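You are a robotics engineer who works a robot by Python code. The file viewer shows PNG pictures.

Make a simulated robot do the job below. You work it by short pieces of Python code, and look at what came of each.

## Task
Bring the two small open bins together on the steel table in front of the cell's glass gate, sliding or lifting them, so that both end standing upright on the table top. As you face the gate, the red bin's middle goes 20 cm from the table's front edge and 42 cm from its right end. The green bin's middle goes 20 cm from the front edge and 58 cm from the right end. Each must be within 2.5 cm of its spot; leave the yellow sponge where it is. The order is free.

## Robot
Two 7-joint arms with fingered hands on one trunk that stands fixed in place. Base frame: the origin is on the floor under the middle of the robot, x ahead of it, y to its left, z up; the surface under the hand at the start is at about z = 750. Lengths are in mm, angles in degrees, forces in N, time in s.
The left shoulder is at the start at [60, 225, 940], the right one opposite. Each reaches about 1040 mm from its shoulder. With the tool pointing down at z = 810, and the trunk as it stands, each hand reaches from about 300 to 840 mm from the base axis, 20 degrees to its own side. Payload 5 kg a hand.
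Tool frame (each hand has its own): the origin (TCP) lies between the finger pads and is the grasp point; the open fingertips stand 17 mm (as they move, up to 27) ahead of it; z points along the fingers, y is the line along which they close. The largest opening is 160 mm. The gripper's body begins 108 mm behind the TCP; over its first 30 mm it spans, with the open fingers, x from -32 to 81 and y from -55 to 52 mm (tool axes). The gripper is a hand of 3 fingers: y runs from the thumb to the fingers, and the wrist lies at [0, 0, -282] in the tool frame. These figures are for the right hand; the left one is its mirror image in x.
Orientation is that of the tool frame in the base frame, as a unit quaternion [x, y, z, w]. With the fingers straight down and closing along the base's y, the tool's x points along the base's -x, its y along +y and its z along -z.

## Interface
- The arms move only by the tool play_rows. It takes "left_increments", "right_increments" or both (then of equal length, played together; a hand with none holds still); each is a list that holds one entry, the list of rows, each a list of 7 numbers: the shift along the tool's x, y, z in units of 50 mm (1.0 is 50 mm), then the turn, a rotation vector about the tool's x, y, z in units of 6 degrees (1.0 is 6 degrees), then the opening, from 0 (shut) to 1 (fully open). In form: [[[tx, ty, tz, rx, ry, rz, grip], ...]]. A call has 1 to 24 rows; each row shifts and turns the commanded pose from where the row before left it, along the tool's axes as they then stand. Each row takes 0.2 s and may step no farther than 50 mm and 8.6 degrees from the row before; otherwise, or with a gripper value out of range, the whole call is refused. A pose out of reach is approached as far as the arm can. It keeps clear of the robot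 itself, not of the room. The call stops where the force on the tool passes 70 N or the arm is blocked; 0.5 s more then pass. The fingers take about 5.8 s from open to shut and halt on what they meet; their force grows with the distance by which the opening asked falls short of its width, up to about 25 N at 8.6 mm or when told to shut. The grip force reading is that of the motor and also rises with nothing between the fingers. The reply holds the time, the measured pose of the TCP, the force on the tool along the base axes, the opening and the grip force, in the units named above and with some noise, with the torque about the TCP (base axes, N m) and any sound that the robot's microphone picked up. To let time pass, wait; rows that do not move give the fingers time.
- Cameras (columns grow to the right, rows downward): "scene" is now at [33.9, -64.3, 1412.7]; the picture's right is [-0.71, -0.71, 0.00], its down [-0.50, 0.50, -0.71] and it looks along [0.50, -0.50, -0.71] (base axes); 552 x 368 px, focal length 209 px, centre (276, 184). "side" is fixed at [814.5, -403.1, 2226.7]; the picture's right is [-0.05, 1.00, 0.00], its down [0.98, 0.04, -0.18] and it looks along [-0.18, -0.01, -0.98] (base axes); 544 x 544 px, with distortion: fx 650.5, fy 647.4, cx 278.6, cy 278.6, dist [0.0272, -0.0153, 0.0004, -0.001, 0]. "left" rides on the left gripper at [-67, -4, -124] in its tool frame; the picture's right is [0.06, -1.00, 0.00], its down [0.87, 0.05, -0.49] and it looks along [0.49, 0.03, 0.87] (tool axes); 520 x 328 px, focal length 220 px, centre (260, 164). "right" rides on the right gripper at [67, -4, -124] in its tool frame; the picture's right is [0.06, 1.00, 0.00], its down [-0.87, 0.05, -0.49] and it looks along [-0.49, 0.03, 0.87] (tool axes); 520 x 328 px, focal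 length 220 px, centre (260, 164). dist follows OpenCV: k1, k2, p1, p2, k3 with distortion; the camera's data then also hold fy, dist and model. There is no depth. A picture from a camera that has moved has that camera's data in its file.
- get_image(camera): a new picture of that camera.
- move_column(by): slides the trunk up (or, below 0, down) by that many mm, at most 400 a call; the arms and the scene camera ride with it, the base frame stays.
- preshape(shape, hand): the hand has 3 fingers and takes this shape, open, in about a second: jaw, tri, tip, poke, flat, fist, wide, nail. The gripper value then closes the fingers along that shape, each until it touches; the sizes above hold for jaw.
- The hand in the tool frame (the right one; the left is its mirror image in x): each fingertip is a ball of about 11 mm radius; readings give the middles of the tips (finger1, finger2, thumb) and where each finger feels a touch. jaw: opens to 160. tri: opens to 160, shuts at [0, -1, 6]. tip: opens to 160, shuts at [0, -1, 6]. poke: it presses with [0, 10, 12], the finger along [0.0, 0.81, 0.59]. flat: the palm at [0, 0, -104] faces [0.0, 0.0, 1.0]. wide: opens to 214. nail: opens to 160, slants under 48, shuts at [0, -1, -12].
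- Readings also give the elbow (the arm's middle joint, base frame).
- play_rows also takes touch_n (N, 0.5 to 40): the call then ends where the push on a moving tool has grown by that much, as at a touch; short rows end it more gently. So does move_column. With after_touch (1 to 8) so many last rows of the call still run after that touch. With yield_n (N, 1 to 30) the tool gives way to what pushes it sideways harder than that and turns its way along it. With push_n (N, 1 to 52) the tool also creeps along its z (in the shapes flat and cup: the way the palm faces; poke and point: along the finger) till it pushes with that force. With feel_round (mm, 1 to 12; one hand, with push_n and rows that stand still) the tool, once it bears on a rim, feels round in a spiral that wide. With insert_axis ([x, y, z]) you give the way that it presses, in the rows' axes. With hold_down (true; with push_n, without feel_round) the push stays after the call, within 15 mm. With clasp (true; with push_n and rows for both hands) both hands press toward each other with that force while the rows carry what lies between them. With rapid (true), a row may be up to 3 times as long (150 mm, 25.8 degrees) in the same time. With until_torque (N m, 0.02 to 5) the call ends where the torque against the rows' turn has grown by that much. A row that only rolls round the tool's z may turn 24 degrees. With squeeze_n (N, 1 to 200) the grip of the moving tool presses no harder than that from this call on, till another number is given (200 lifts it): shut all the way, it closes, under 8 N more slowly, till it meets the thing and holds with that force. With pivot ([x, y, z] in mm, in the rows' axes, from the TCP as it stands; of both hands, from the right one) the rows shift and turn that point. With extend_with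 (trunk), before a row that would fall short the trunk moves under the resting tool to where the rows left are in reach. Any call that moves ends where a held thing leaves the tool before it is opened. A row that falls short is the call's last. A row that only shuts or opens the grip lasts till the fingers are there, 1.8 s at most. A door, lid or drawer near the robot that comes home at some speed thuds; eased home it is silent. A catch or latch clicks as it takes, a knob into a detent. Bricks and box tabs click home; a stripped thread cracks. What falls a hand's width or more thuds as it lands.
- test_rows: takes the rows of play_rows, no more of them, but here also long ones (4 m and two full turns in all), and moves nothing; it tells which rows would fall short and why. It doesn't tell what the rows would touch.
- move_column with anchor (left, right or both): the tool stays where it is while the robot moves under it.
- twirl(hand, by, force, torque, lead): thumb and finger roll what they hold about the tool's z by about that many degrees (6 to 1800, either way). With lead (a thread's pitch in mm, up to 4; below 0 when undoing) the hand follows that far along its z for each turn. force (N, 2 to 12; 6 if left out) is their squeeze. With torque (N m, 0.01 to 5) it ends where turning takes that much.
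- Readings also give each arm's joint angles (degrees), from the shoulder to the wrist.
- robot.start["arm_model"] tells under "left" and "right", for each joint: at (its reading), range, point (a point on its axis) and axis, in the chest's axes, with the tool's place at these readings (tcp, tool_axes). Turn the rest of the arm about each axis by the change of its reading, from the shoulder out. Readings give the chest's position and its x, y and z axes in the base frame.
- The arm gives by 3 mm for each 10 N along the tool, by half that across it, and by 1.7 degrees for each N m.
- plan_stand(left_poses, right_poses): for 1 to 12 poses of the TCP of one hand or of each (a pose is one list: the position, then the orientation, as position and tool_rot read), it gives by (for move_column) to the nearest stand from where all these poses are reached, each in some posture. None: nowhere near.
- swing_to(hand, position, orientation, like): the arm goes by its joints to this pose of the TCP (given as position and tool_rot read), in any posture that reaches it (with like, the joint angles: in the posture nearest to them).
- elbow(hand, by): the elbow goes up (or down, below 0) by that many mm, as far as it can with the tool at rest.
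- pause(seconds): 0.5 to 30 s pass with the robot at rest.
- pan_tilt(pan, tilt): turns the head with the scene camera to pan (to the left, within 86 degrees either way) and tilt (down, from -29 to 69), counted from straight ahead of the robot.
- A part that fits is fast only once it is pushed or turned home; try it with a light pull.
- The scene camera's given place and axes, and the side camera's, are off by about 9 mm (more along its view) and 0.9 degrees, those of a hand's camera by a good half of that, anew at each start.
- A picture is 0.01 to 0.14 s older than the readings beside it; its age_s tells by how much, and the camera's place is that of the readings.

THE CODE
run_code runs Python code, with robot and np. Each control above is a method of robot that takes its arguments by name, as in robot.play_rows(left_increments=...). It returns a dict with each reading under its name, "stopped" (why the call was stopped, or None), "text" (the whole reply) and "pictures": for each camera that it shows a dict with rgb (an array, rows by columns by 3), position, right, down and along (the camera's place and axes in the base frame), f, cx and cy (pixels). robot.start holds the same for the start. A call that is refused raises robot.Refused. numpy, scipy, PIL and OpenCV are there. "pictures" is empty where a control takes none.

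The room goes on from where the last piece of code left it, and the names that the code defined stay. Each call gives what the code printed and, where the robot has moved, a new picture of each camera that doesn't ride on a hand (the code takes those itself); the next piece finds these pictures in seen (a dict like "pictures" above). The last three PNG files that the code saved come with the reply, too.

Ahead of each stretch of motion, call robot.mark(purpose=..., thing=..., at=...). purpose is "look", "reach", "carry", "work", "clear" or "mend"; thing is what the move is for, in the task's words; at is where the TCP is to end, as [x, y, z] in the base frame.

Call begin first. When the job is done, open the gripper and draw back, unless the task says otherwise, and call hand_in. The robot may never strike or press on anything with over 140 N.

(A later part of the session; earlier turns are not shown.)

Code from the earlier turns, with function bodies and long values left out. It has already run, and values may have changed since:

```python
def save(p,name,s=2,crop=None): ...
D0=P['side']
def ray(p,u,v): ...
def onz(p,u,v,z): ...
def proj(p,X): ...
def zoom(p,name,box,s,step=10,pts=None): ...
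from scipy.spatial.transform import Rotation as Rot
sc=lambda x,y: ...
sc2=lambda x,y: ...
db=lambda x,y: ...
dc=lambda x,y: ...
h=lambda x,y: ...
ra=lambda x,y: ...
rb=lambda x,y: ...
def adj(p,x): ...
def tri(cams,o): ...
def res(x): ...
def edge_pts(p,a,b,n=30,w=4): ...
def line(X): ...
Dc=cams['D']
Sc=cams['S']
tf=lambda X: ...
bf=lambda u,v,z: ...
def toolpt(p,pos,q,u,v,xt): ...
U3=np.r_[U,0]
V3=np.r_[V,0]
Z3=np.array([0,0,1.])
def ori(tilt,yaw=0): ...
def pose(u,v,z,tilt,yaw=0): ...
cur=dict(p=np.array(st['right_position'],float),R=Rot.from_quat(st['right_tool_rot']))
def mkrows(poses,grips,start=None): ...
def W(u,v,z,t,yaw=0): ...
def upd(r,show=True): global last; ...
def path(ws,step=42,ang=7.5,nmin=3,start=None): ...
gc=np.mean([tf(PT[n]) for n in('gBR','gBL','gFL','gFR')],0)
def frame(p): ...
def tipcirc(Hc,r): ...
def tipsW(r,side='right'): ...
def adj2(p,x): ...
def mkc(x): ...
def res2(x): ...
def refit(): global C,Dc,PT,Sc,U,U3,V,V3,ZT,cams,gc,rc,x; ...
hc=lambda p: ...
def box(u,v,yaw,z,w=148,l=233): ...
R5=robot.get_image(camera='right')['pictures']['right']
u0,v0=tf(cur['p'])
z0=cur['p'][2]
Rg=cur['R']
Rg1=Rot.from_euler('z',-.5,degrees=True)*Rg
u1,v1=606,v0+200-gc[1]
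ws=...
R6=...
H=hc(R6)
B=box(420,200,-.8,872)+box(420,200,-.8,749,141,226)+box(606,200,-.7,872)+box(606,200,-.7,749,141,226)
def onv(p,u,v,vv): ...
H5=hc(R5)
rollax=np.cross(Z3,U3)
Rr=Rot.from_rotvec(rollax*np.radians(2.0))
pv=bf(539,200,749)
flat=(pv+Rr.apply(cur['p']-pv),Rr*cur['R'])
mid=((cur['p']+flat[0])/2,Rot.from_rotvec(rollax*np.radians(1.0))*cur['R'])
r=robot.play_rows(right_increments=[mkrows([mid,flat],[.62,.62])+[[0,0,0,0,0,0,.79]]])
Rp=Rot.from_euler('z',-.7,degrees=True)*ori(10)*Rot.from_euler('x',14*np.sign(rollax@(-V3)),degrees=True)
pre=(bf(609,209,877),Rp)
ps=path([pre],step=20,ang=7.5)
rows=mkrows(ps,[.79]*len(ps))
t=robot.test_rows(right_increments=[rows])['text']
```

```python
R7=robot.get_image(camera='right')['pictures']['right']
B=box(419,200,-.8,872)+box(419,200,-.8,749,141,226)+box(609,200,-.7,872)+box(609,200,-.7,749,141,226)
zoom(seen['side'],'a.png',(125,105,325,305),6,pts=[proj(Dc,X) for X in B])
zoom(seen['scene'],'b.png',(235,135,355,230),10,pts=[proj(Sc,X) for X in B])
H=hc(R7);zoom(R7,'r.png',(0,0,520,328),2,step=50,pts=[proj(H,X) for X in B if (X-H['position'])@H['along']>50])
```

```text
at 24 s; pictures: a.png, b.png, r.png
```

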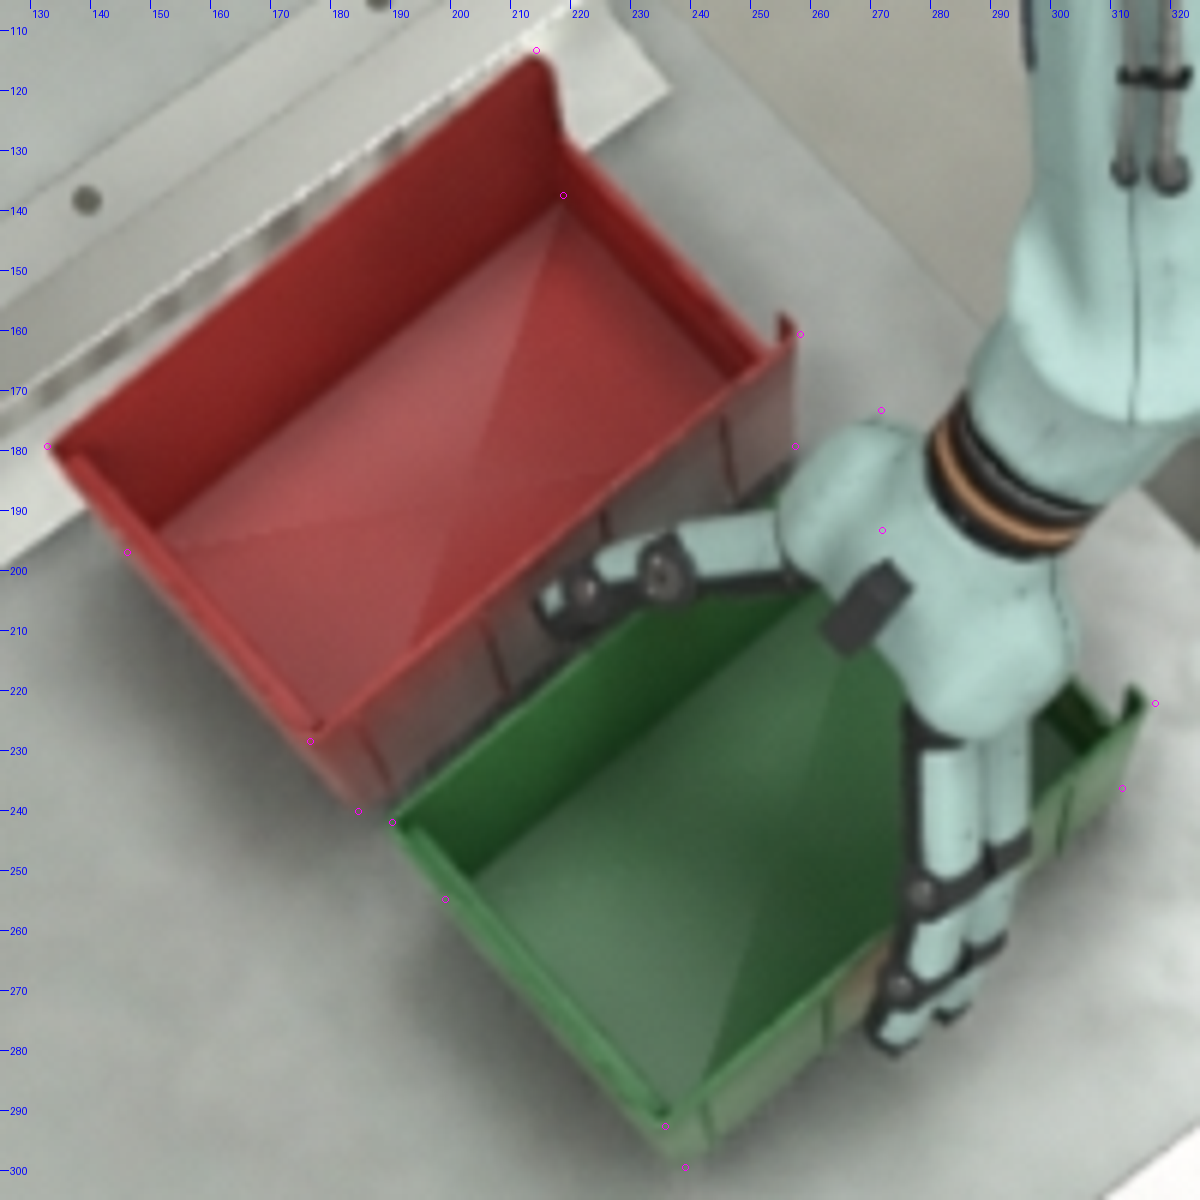

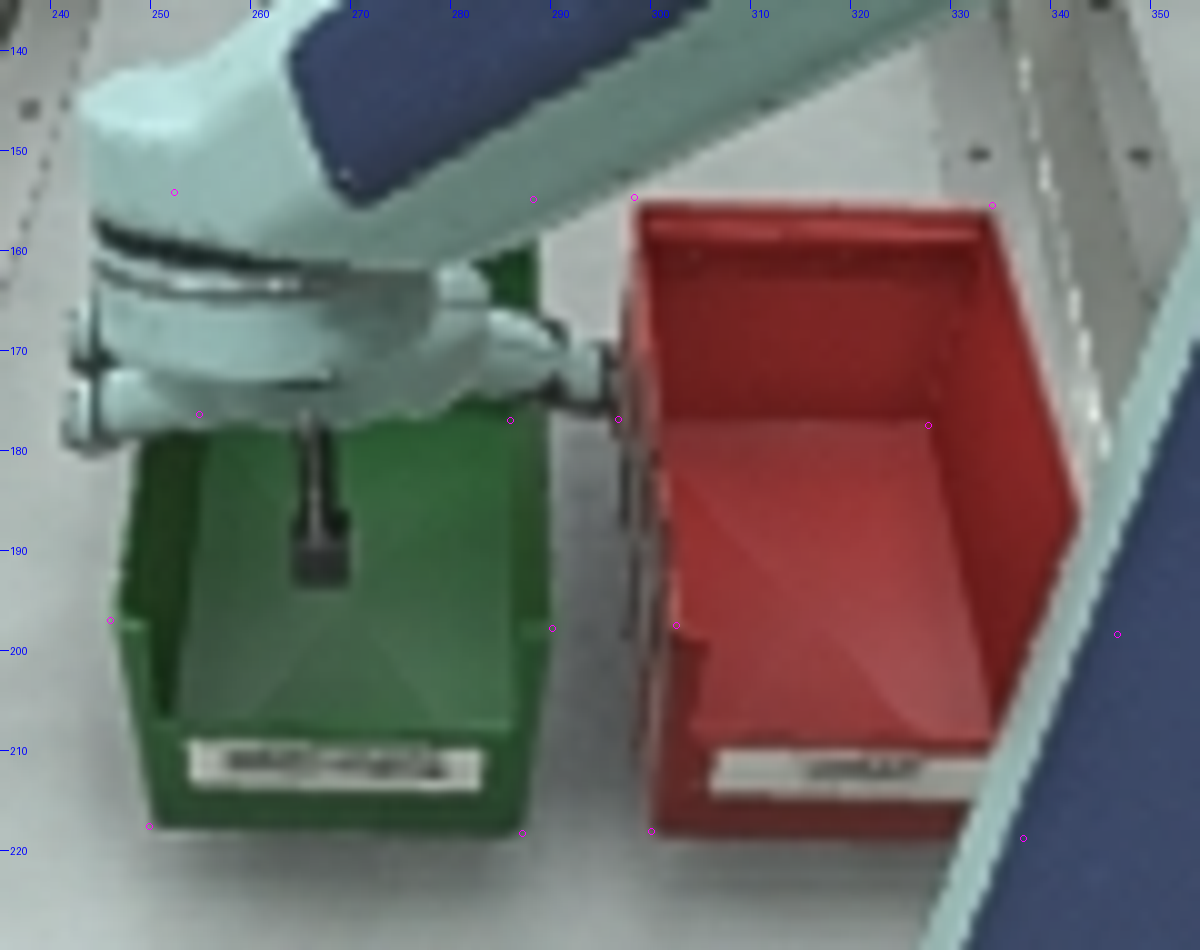

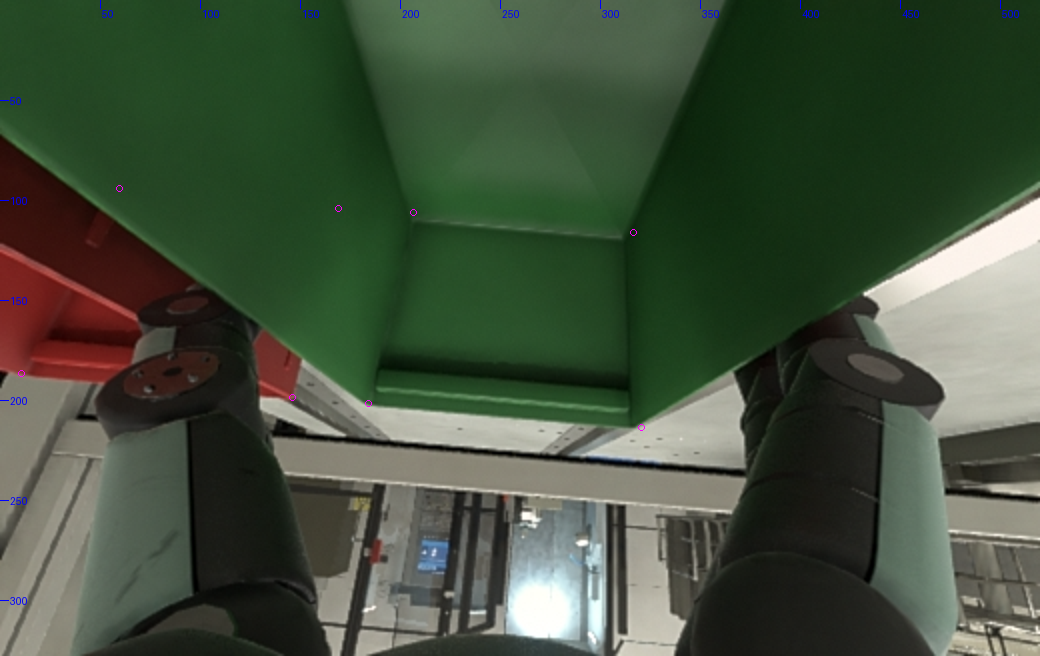

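```python
pre=(bf(606,207,877),Rp);end=(bf(574,207,877),Rp)
robot.mark(purpose='work',thing='green bin',at=end[0].tolist())
ps=path([(bf(609,211,871),Rot.from_rotvec((Rp*cur['R'].inv()).as_rotvec()*.6)*cur['R']),pre],step=20,ang=7.5)
ps+=[(bf(u,207,877),Rp) for u in (601,595,589,583,578,575,574)]
rows=mkrows(ps,[.79]*len(ps));t=robot.test_rows(right_increments=[rows])['text'];print(len(rows),t)
r=robot.play_rows(right_increments=[rows]);upd(r)
D2=robot.get_image(camera='side')['pictures']['side'];S2=robot.get_image(camera='scene')['pictures']['scene']
B=box(420,200,-.8,872)+box(420,200,-.8,749,141,226)+box(580,200,-.7,872)+box(580,200,-.7,749,141,226)
zoom(D2,'a.png',(125,105,325,305),6,pts=[proj(Dc,X) for X in B])
zoom(S2,'b.png',(235,135,355,230),10,pts=[proj(Sc,X) for X in B])
```

```text
14 every row is in reach
right fingertips at the last pose, as now bent (base frame): [[495.0, -425.0, 848.0], [516.0, -446.0, 854.0], [367.0, -560.0, 898.0]]
clock: 26.9
right_position: [438.0, -496.8, 878.0]
right_tool_rot: [0.391, 0.908, -0.144, 0.035]
right_contact_force: [0.5, 0.2, 0.7]
right_wrist_torque: [-0.01, -0.03, -0.01]
right_grip_width: 167.9
right_finger_force: 0.1
right_shape: wide
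right_fingertips: [[15.1, 94.4, 4.2], [-15.5, 95.6, 4.1], [0.7, -96.2, 1.8]]
right_touch: [[14.9, 78.2, -19.9], -, -]
right_joint angles: [27.0, 5.7, 12.5, 113.3, -64.0, 73.0, -56.1]
right_elbow: [137.2, -386.6, 1302.4]
right joints allow a turn about the tool's z of: [230.0, -110.0]
chest position: [-0.0, -0.7, 940.6]
stopped None uv [575.   208.04]
at 27 s; pictures: scene, side, a.png, b.png
```

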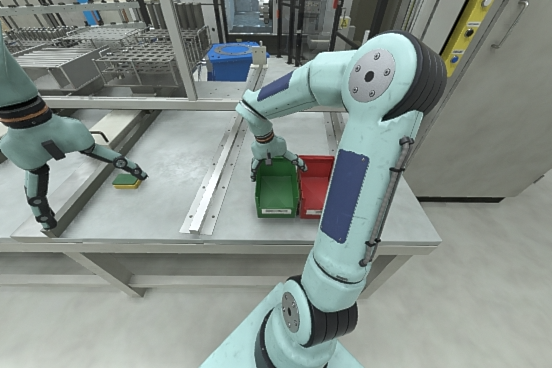

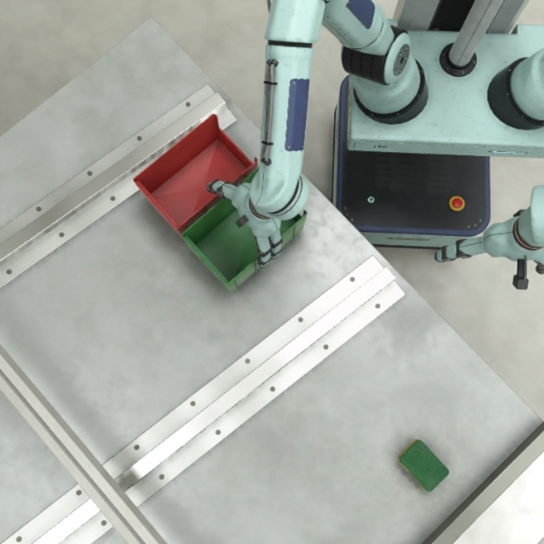

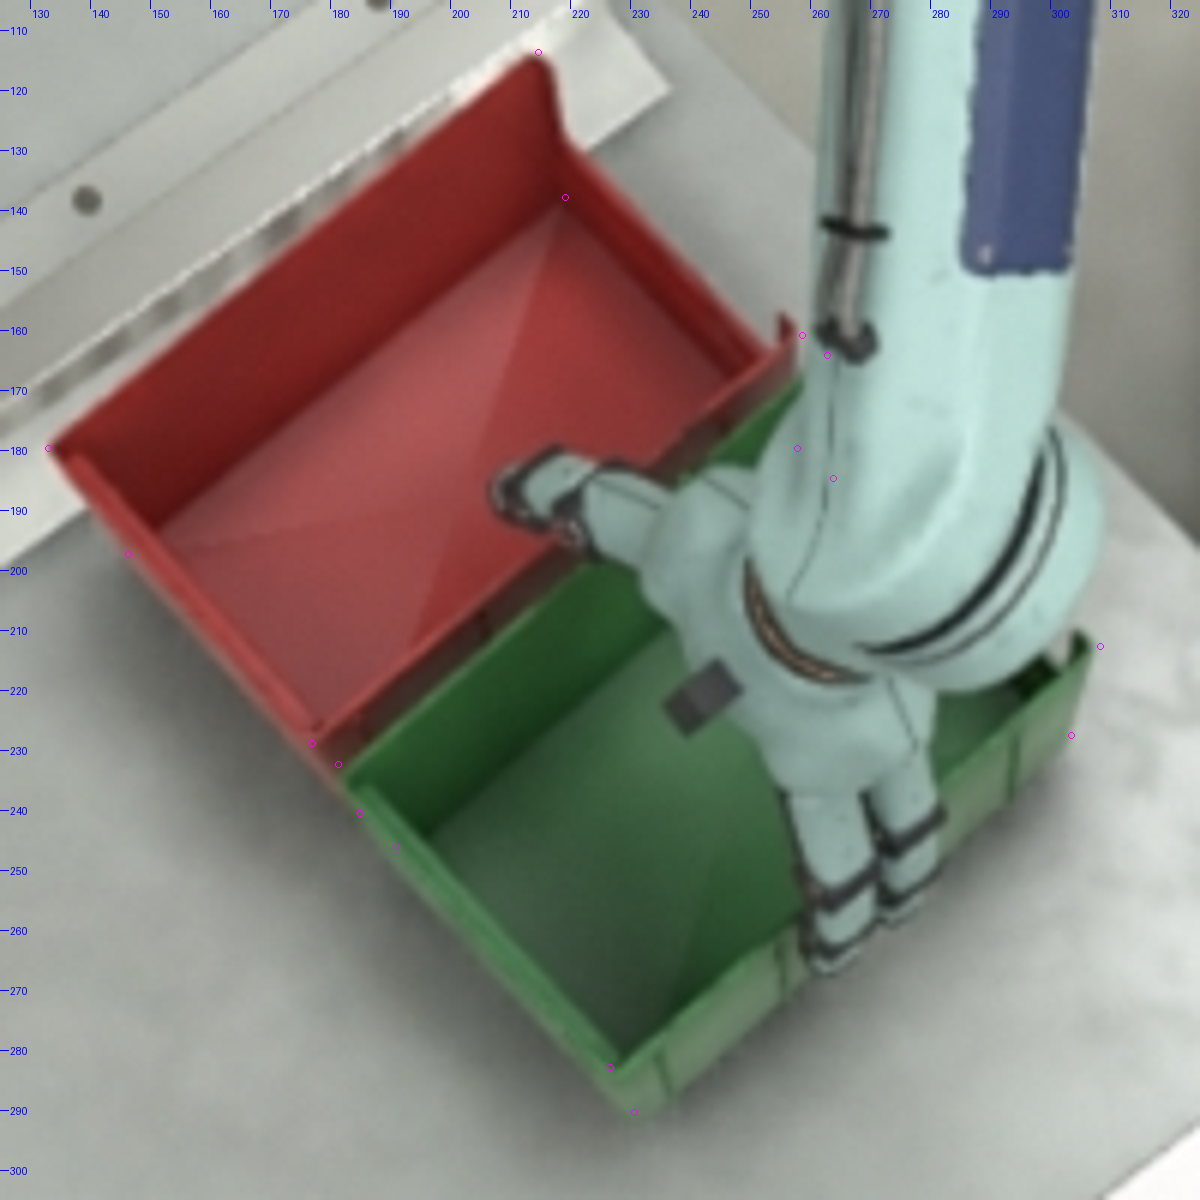

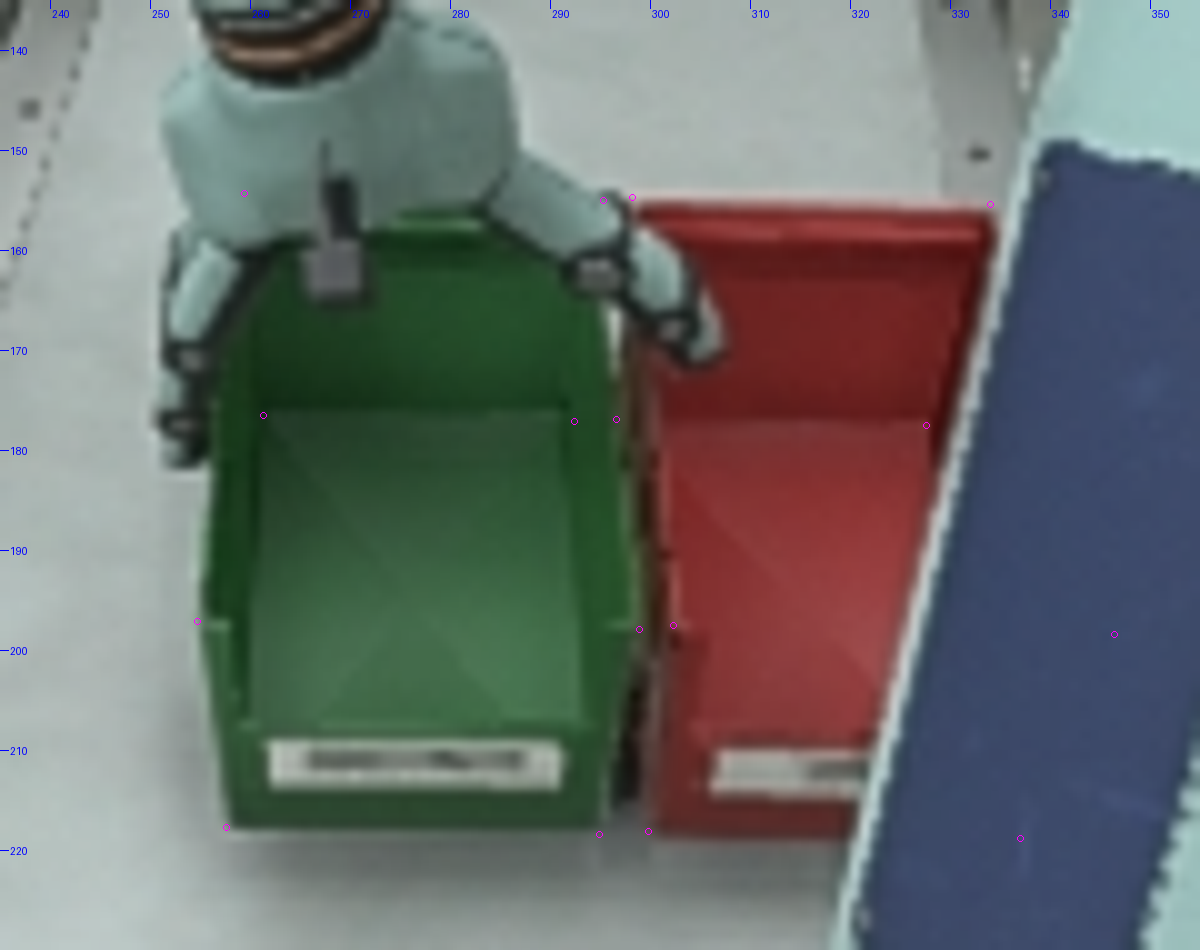

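```python
e=W(700,190,1030,0,-.7)
robot.mark(purpose='clear',thing='green bin',at=e[0].tolist())
ps=path([(bf(588,207,905),Rp),e],step=36)
rows=mkrows(ps,[min(1,.84+.04*i) for i in range(len(ps))]);print(len(rows),robot.test_rows(right_increments=[rows])['text'])
r=robot.play_rows(right_increments=[rows]);upd(r)
D3=robot.get_image(camera='side')['pictures']['side'];S3=robot.get_image(camera='scene')['pictures']['scene'];R8=robot.get_image(camera='right')['pictures']['right']
zoom(D3,'a.png',(125,105,325,305),6,pts=[proj(Dc,X) for X in B])
zoom(S3,'b.png',(235,135,355,230),10,pts=[proj(Sc,X) for X in B])
H=hc(R8);zoom(R8,'r.png',(0,0,520,328),2,step=50,pts=[proj(H,X) for X in B])
def spc(p):
    a=np.asarray(p['rgb']).astype(float)[430:500,394:460];m=(a[...,1]-a[...,0]>20);yy,xx=np.nonzero(m);return xx.mean(),yy.mean(),m.sum()
print('sponge',spc(D0),spc(D3))
```

```text
8 every row is in reach
right fingertips at the last pose, as now bent (base frame): [[572.0, -319.0, 1025.0], [593.0, -340.0, 1025.0], [445.0, -463.0, 1027.0]]
clock: 29.0
right_position: [514.9, -396.4, 1028.0]
right_tool_rot: [0.388, 0.921, -0.002, -0.004]
right_contact_force: [1.1, 1.1, 1.3]
right_wrist_torque: [0.02, 0.01, 0.01]
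right_grip_width: 213.5
right_finger_force: 0.0
right_shape: wide
right_fingertips: [[15.0, 118.5, -12.2], [-14.6, 118.0, -12.2], [0.3, -119.3, -15.6]]
right_joint angles: [19.0, 9.6, 17.6, 84.5, -56.0, 104.8, -77.5]
right_elbow: [163.7, -380.0, 1299.7]
right joints allow a turn about the tool's z of: [250.0, -90.0]
chest position: [-0.0, -0.7, 940.6]
stopped None uv [700.37 191.38]
sponge (np.float64(30.152221412964312), np.float64(35.48871085214858), np.int64(1373)) (np.float64(30.132943754565375), np.float64(35.512052593133674), np.int64(1369))
at 29 s; pictures: scene, side, a.png, b.png, r.png
```

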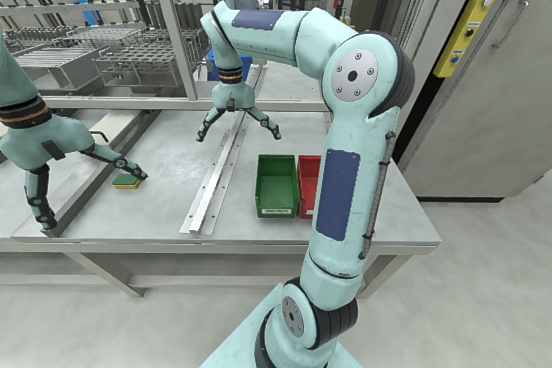

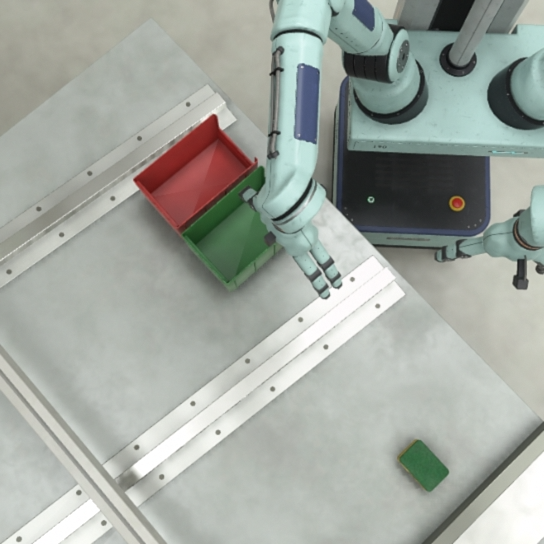

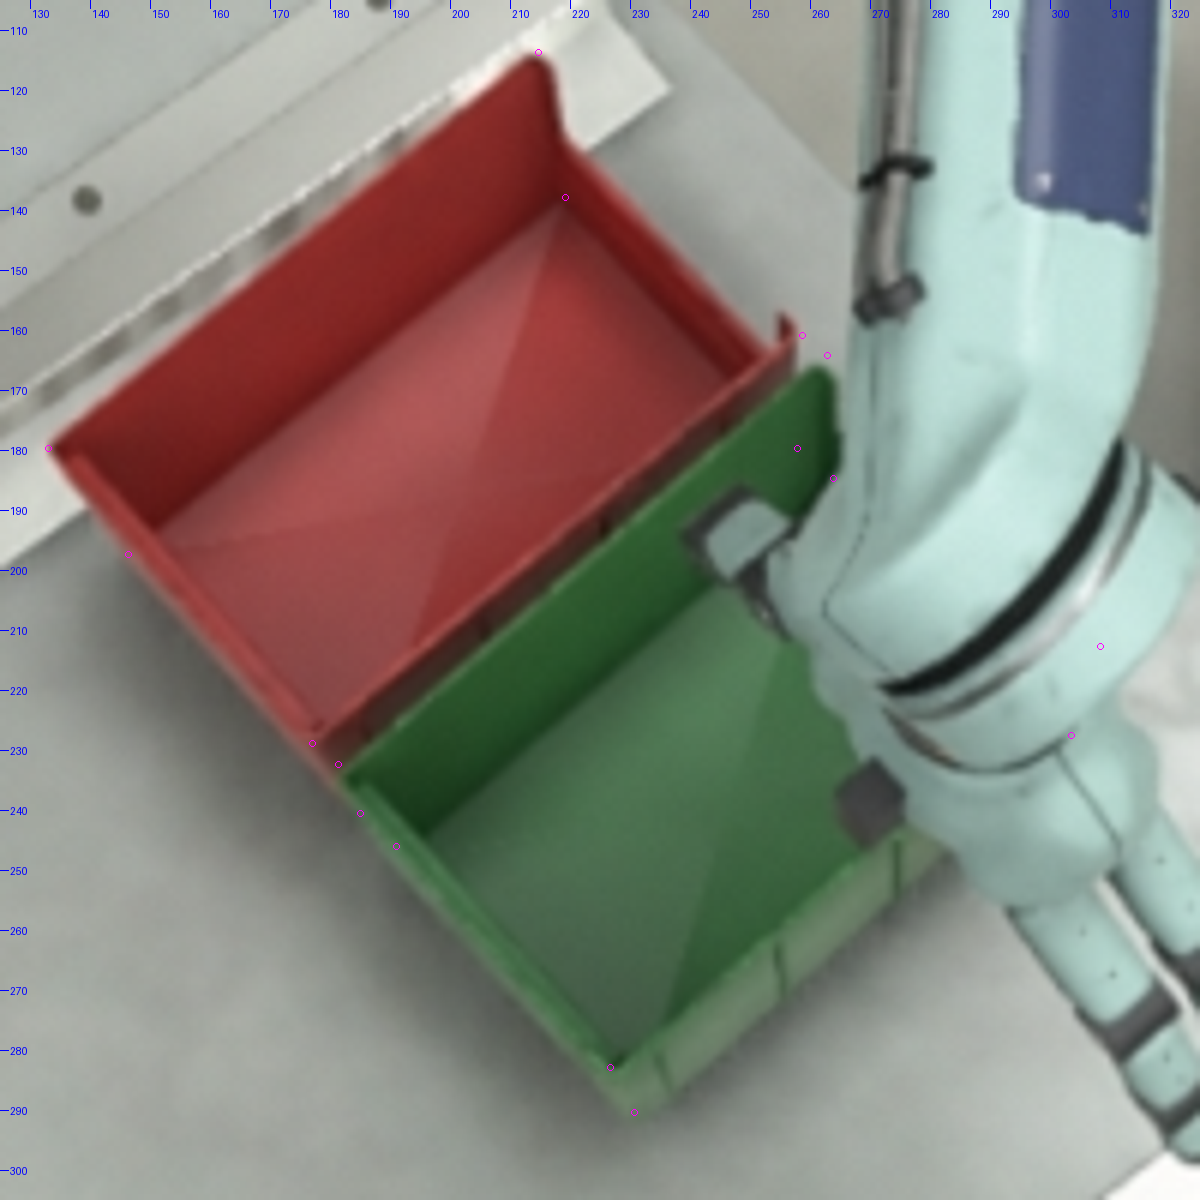

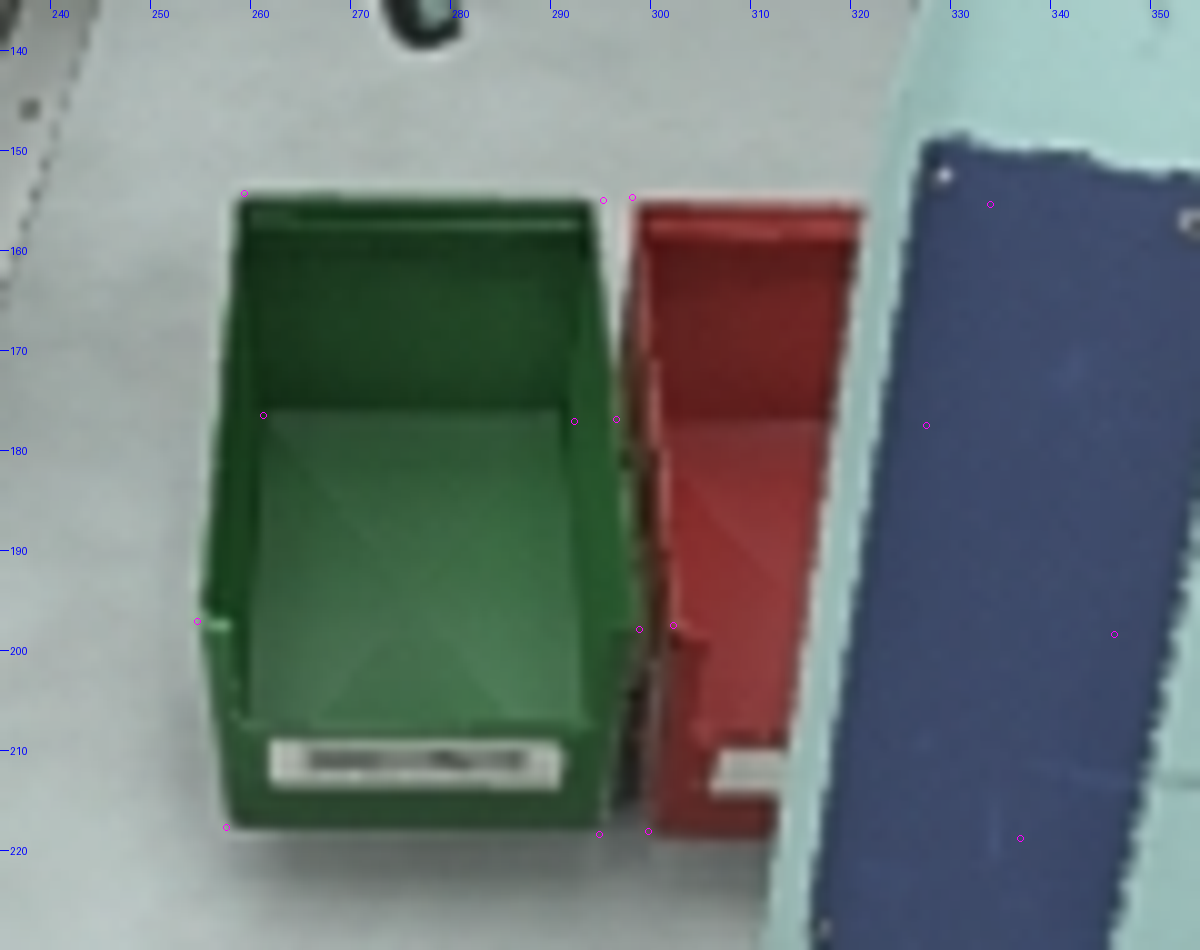

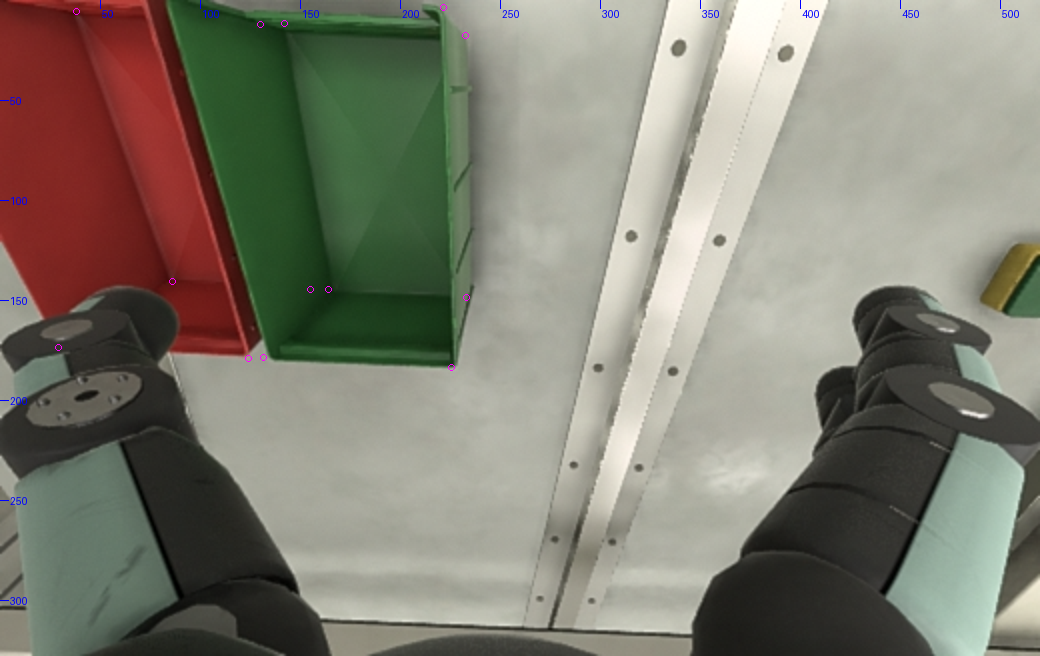

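Request:
hand_in()

```text
Handed in.
```

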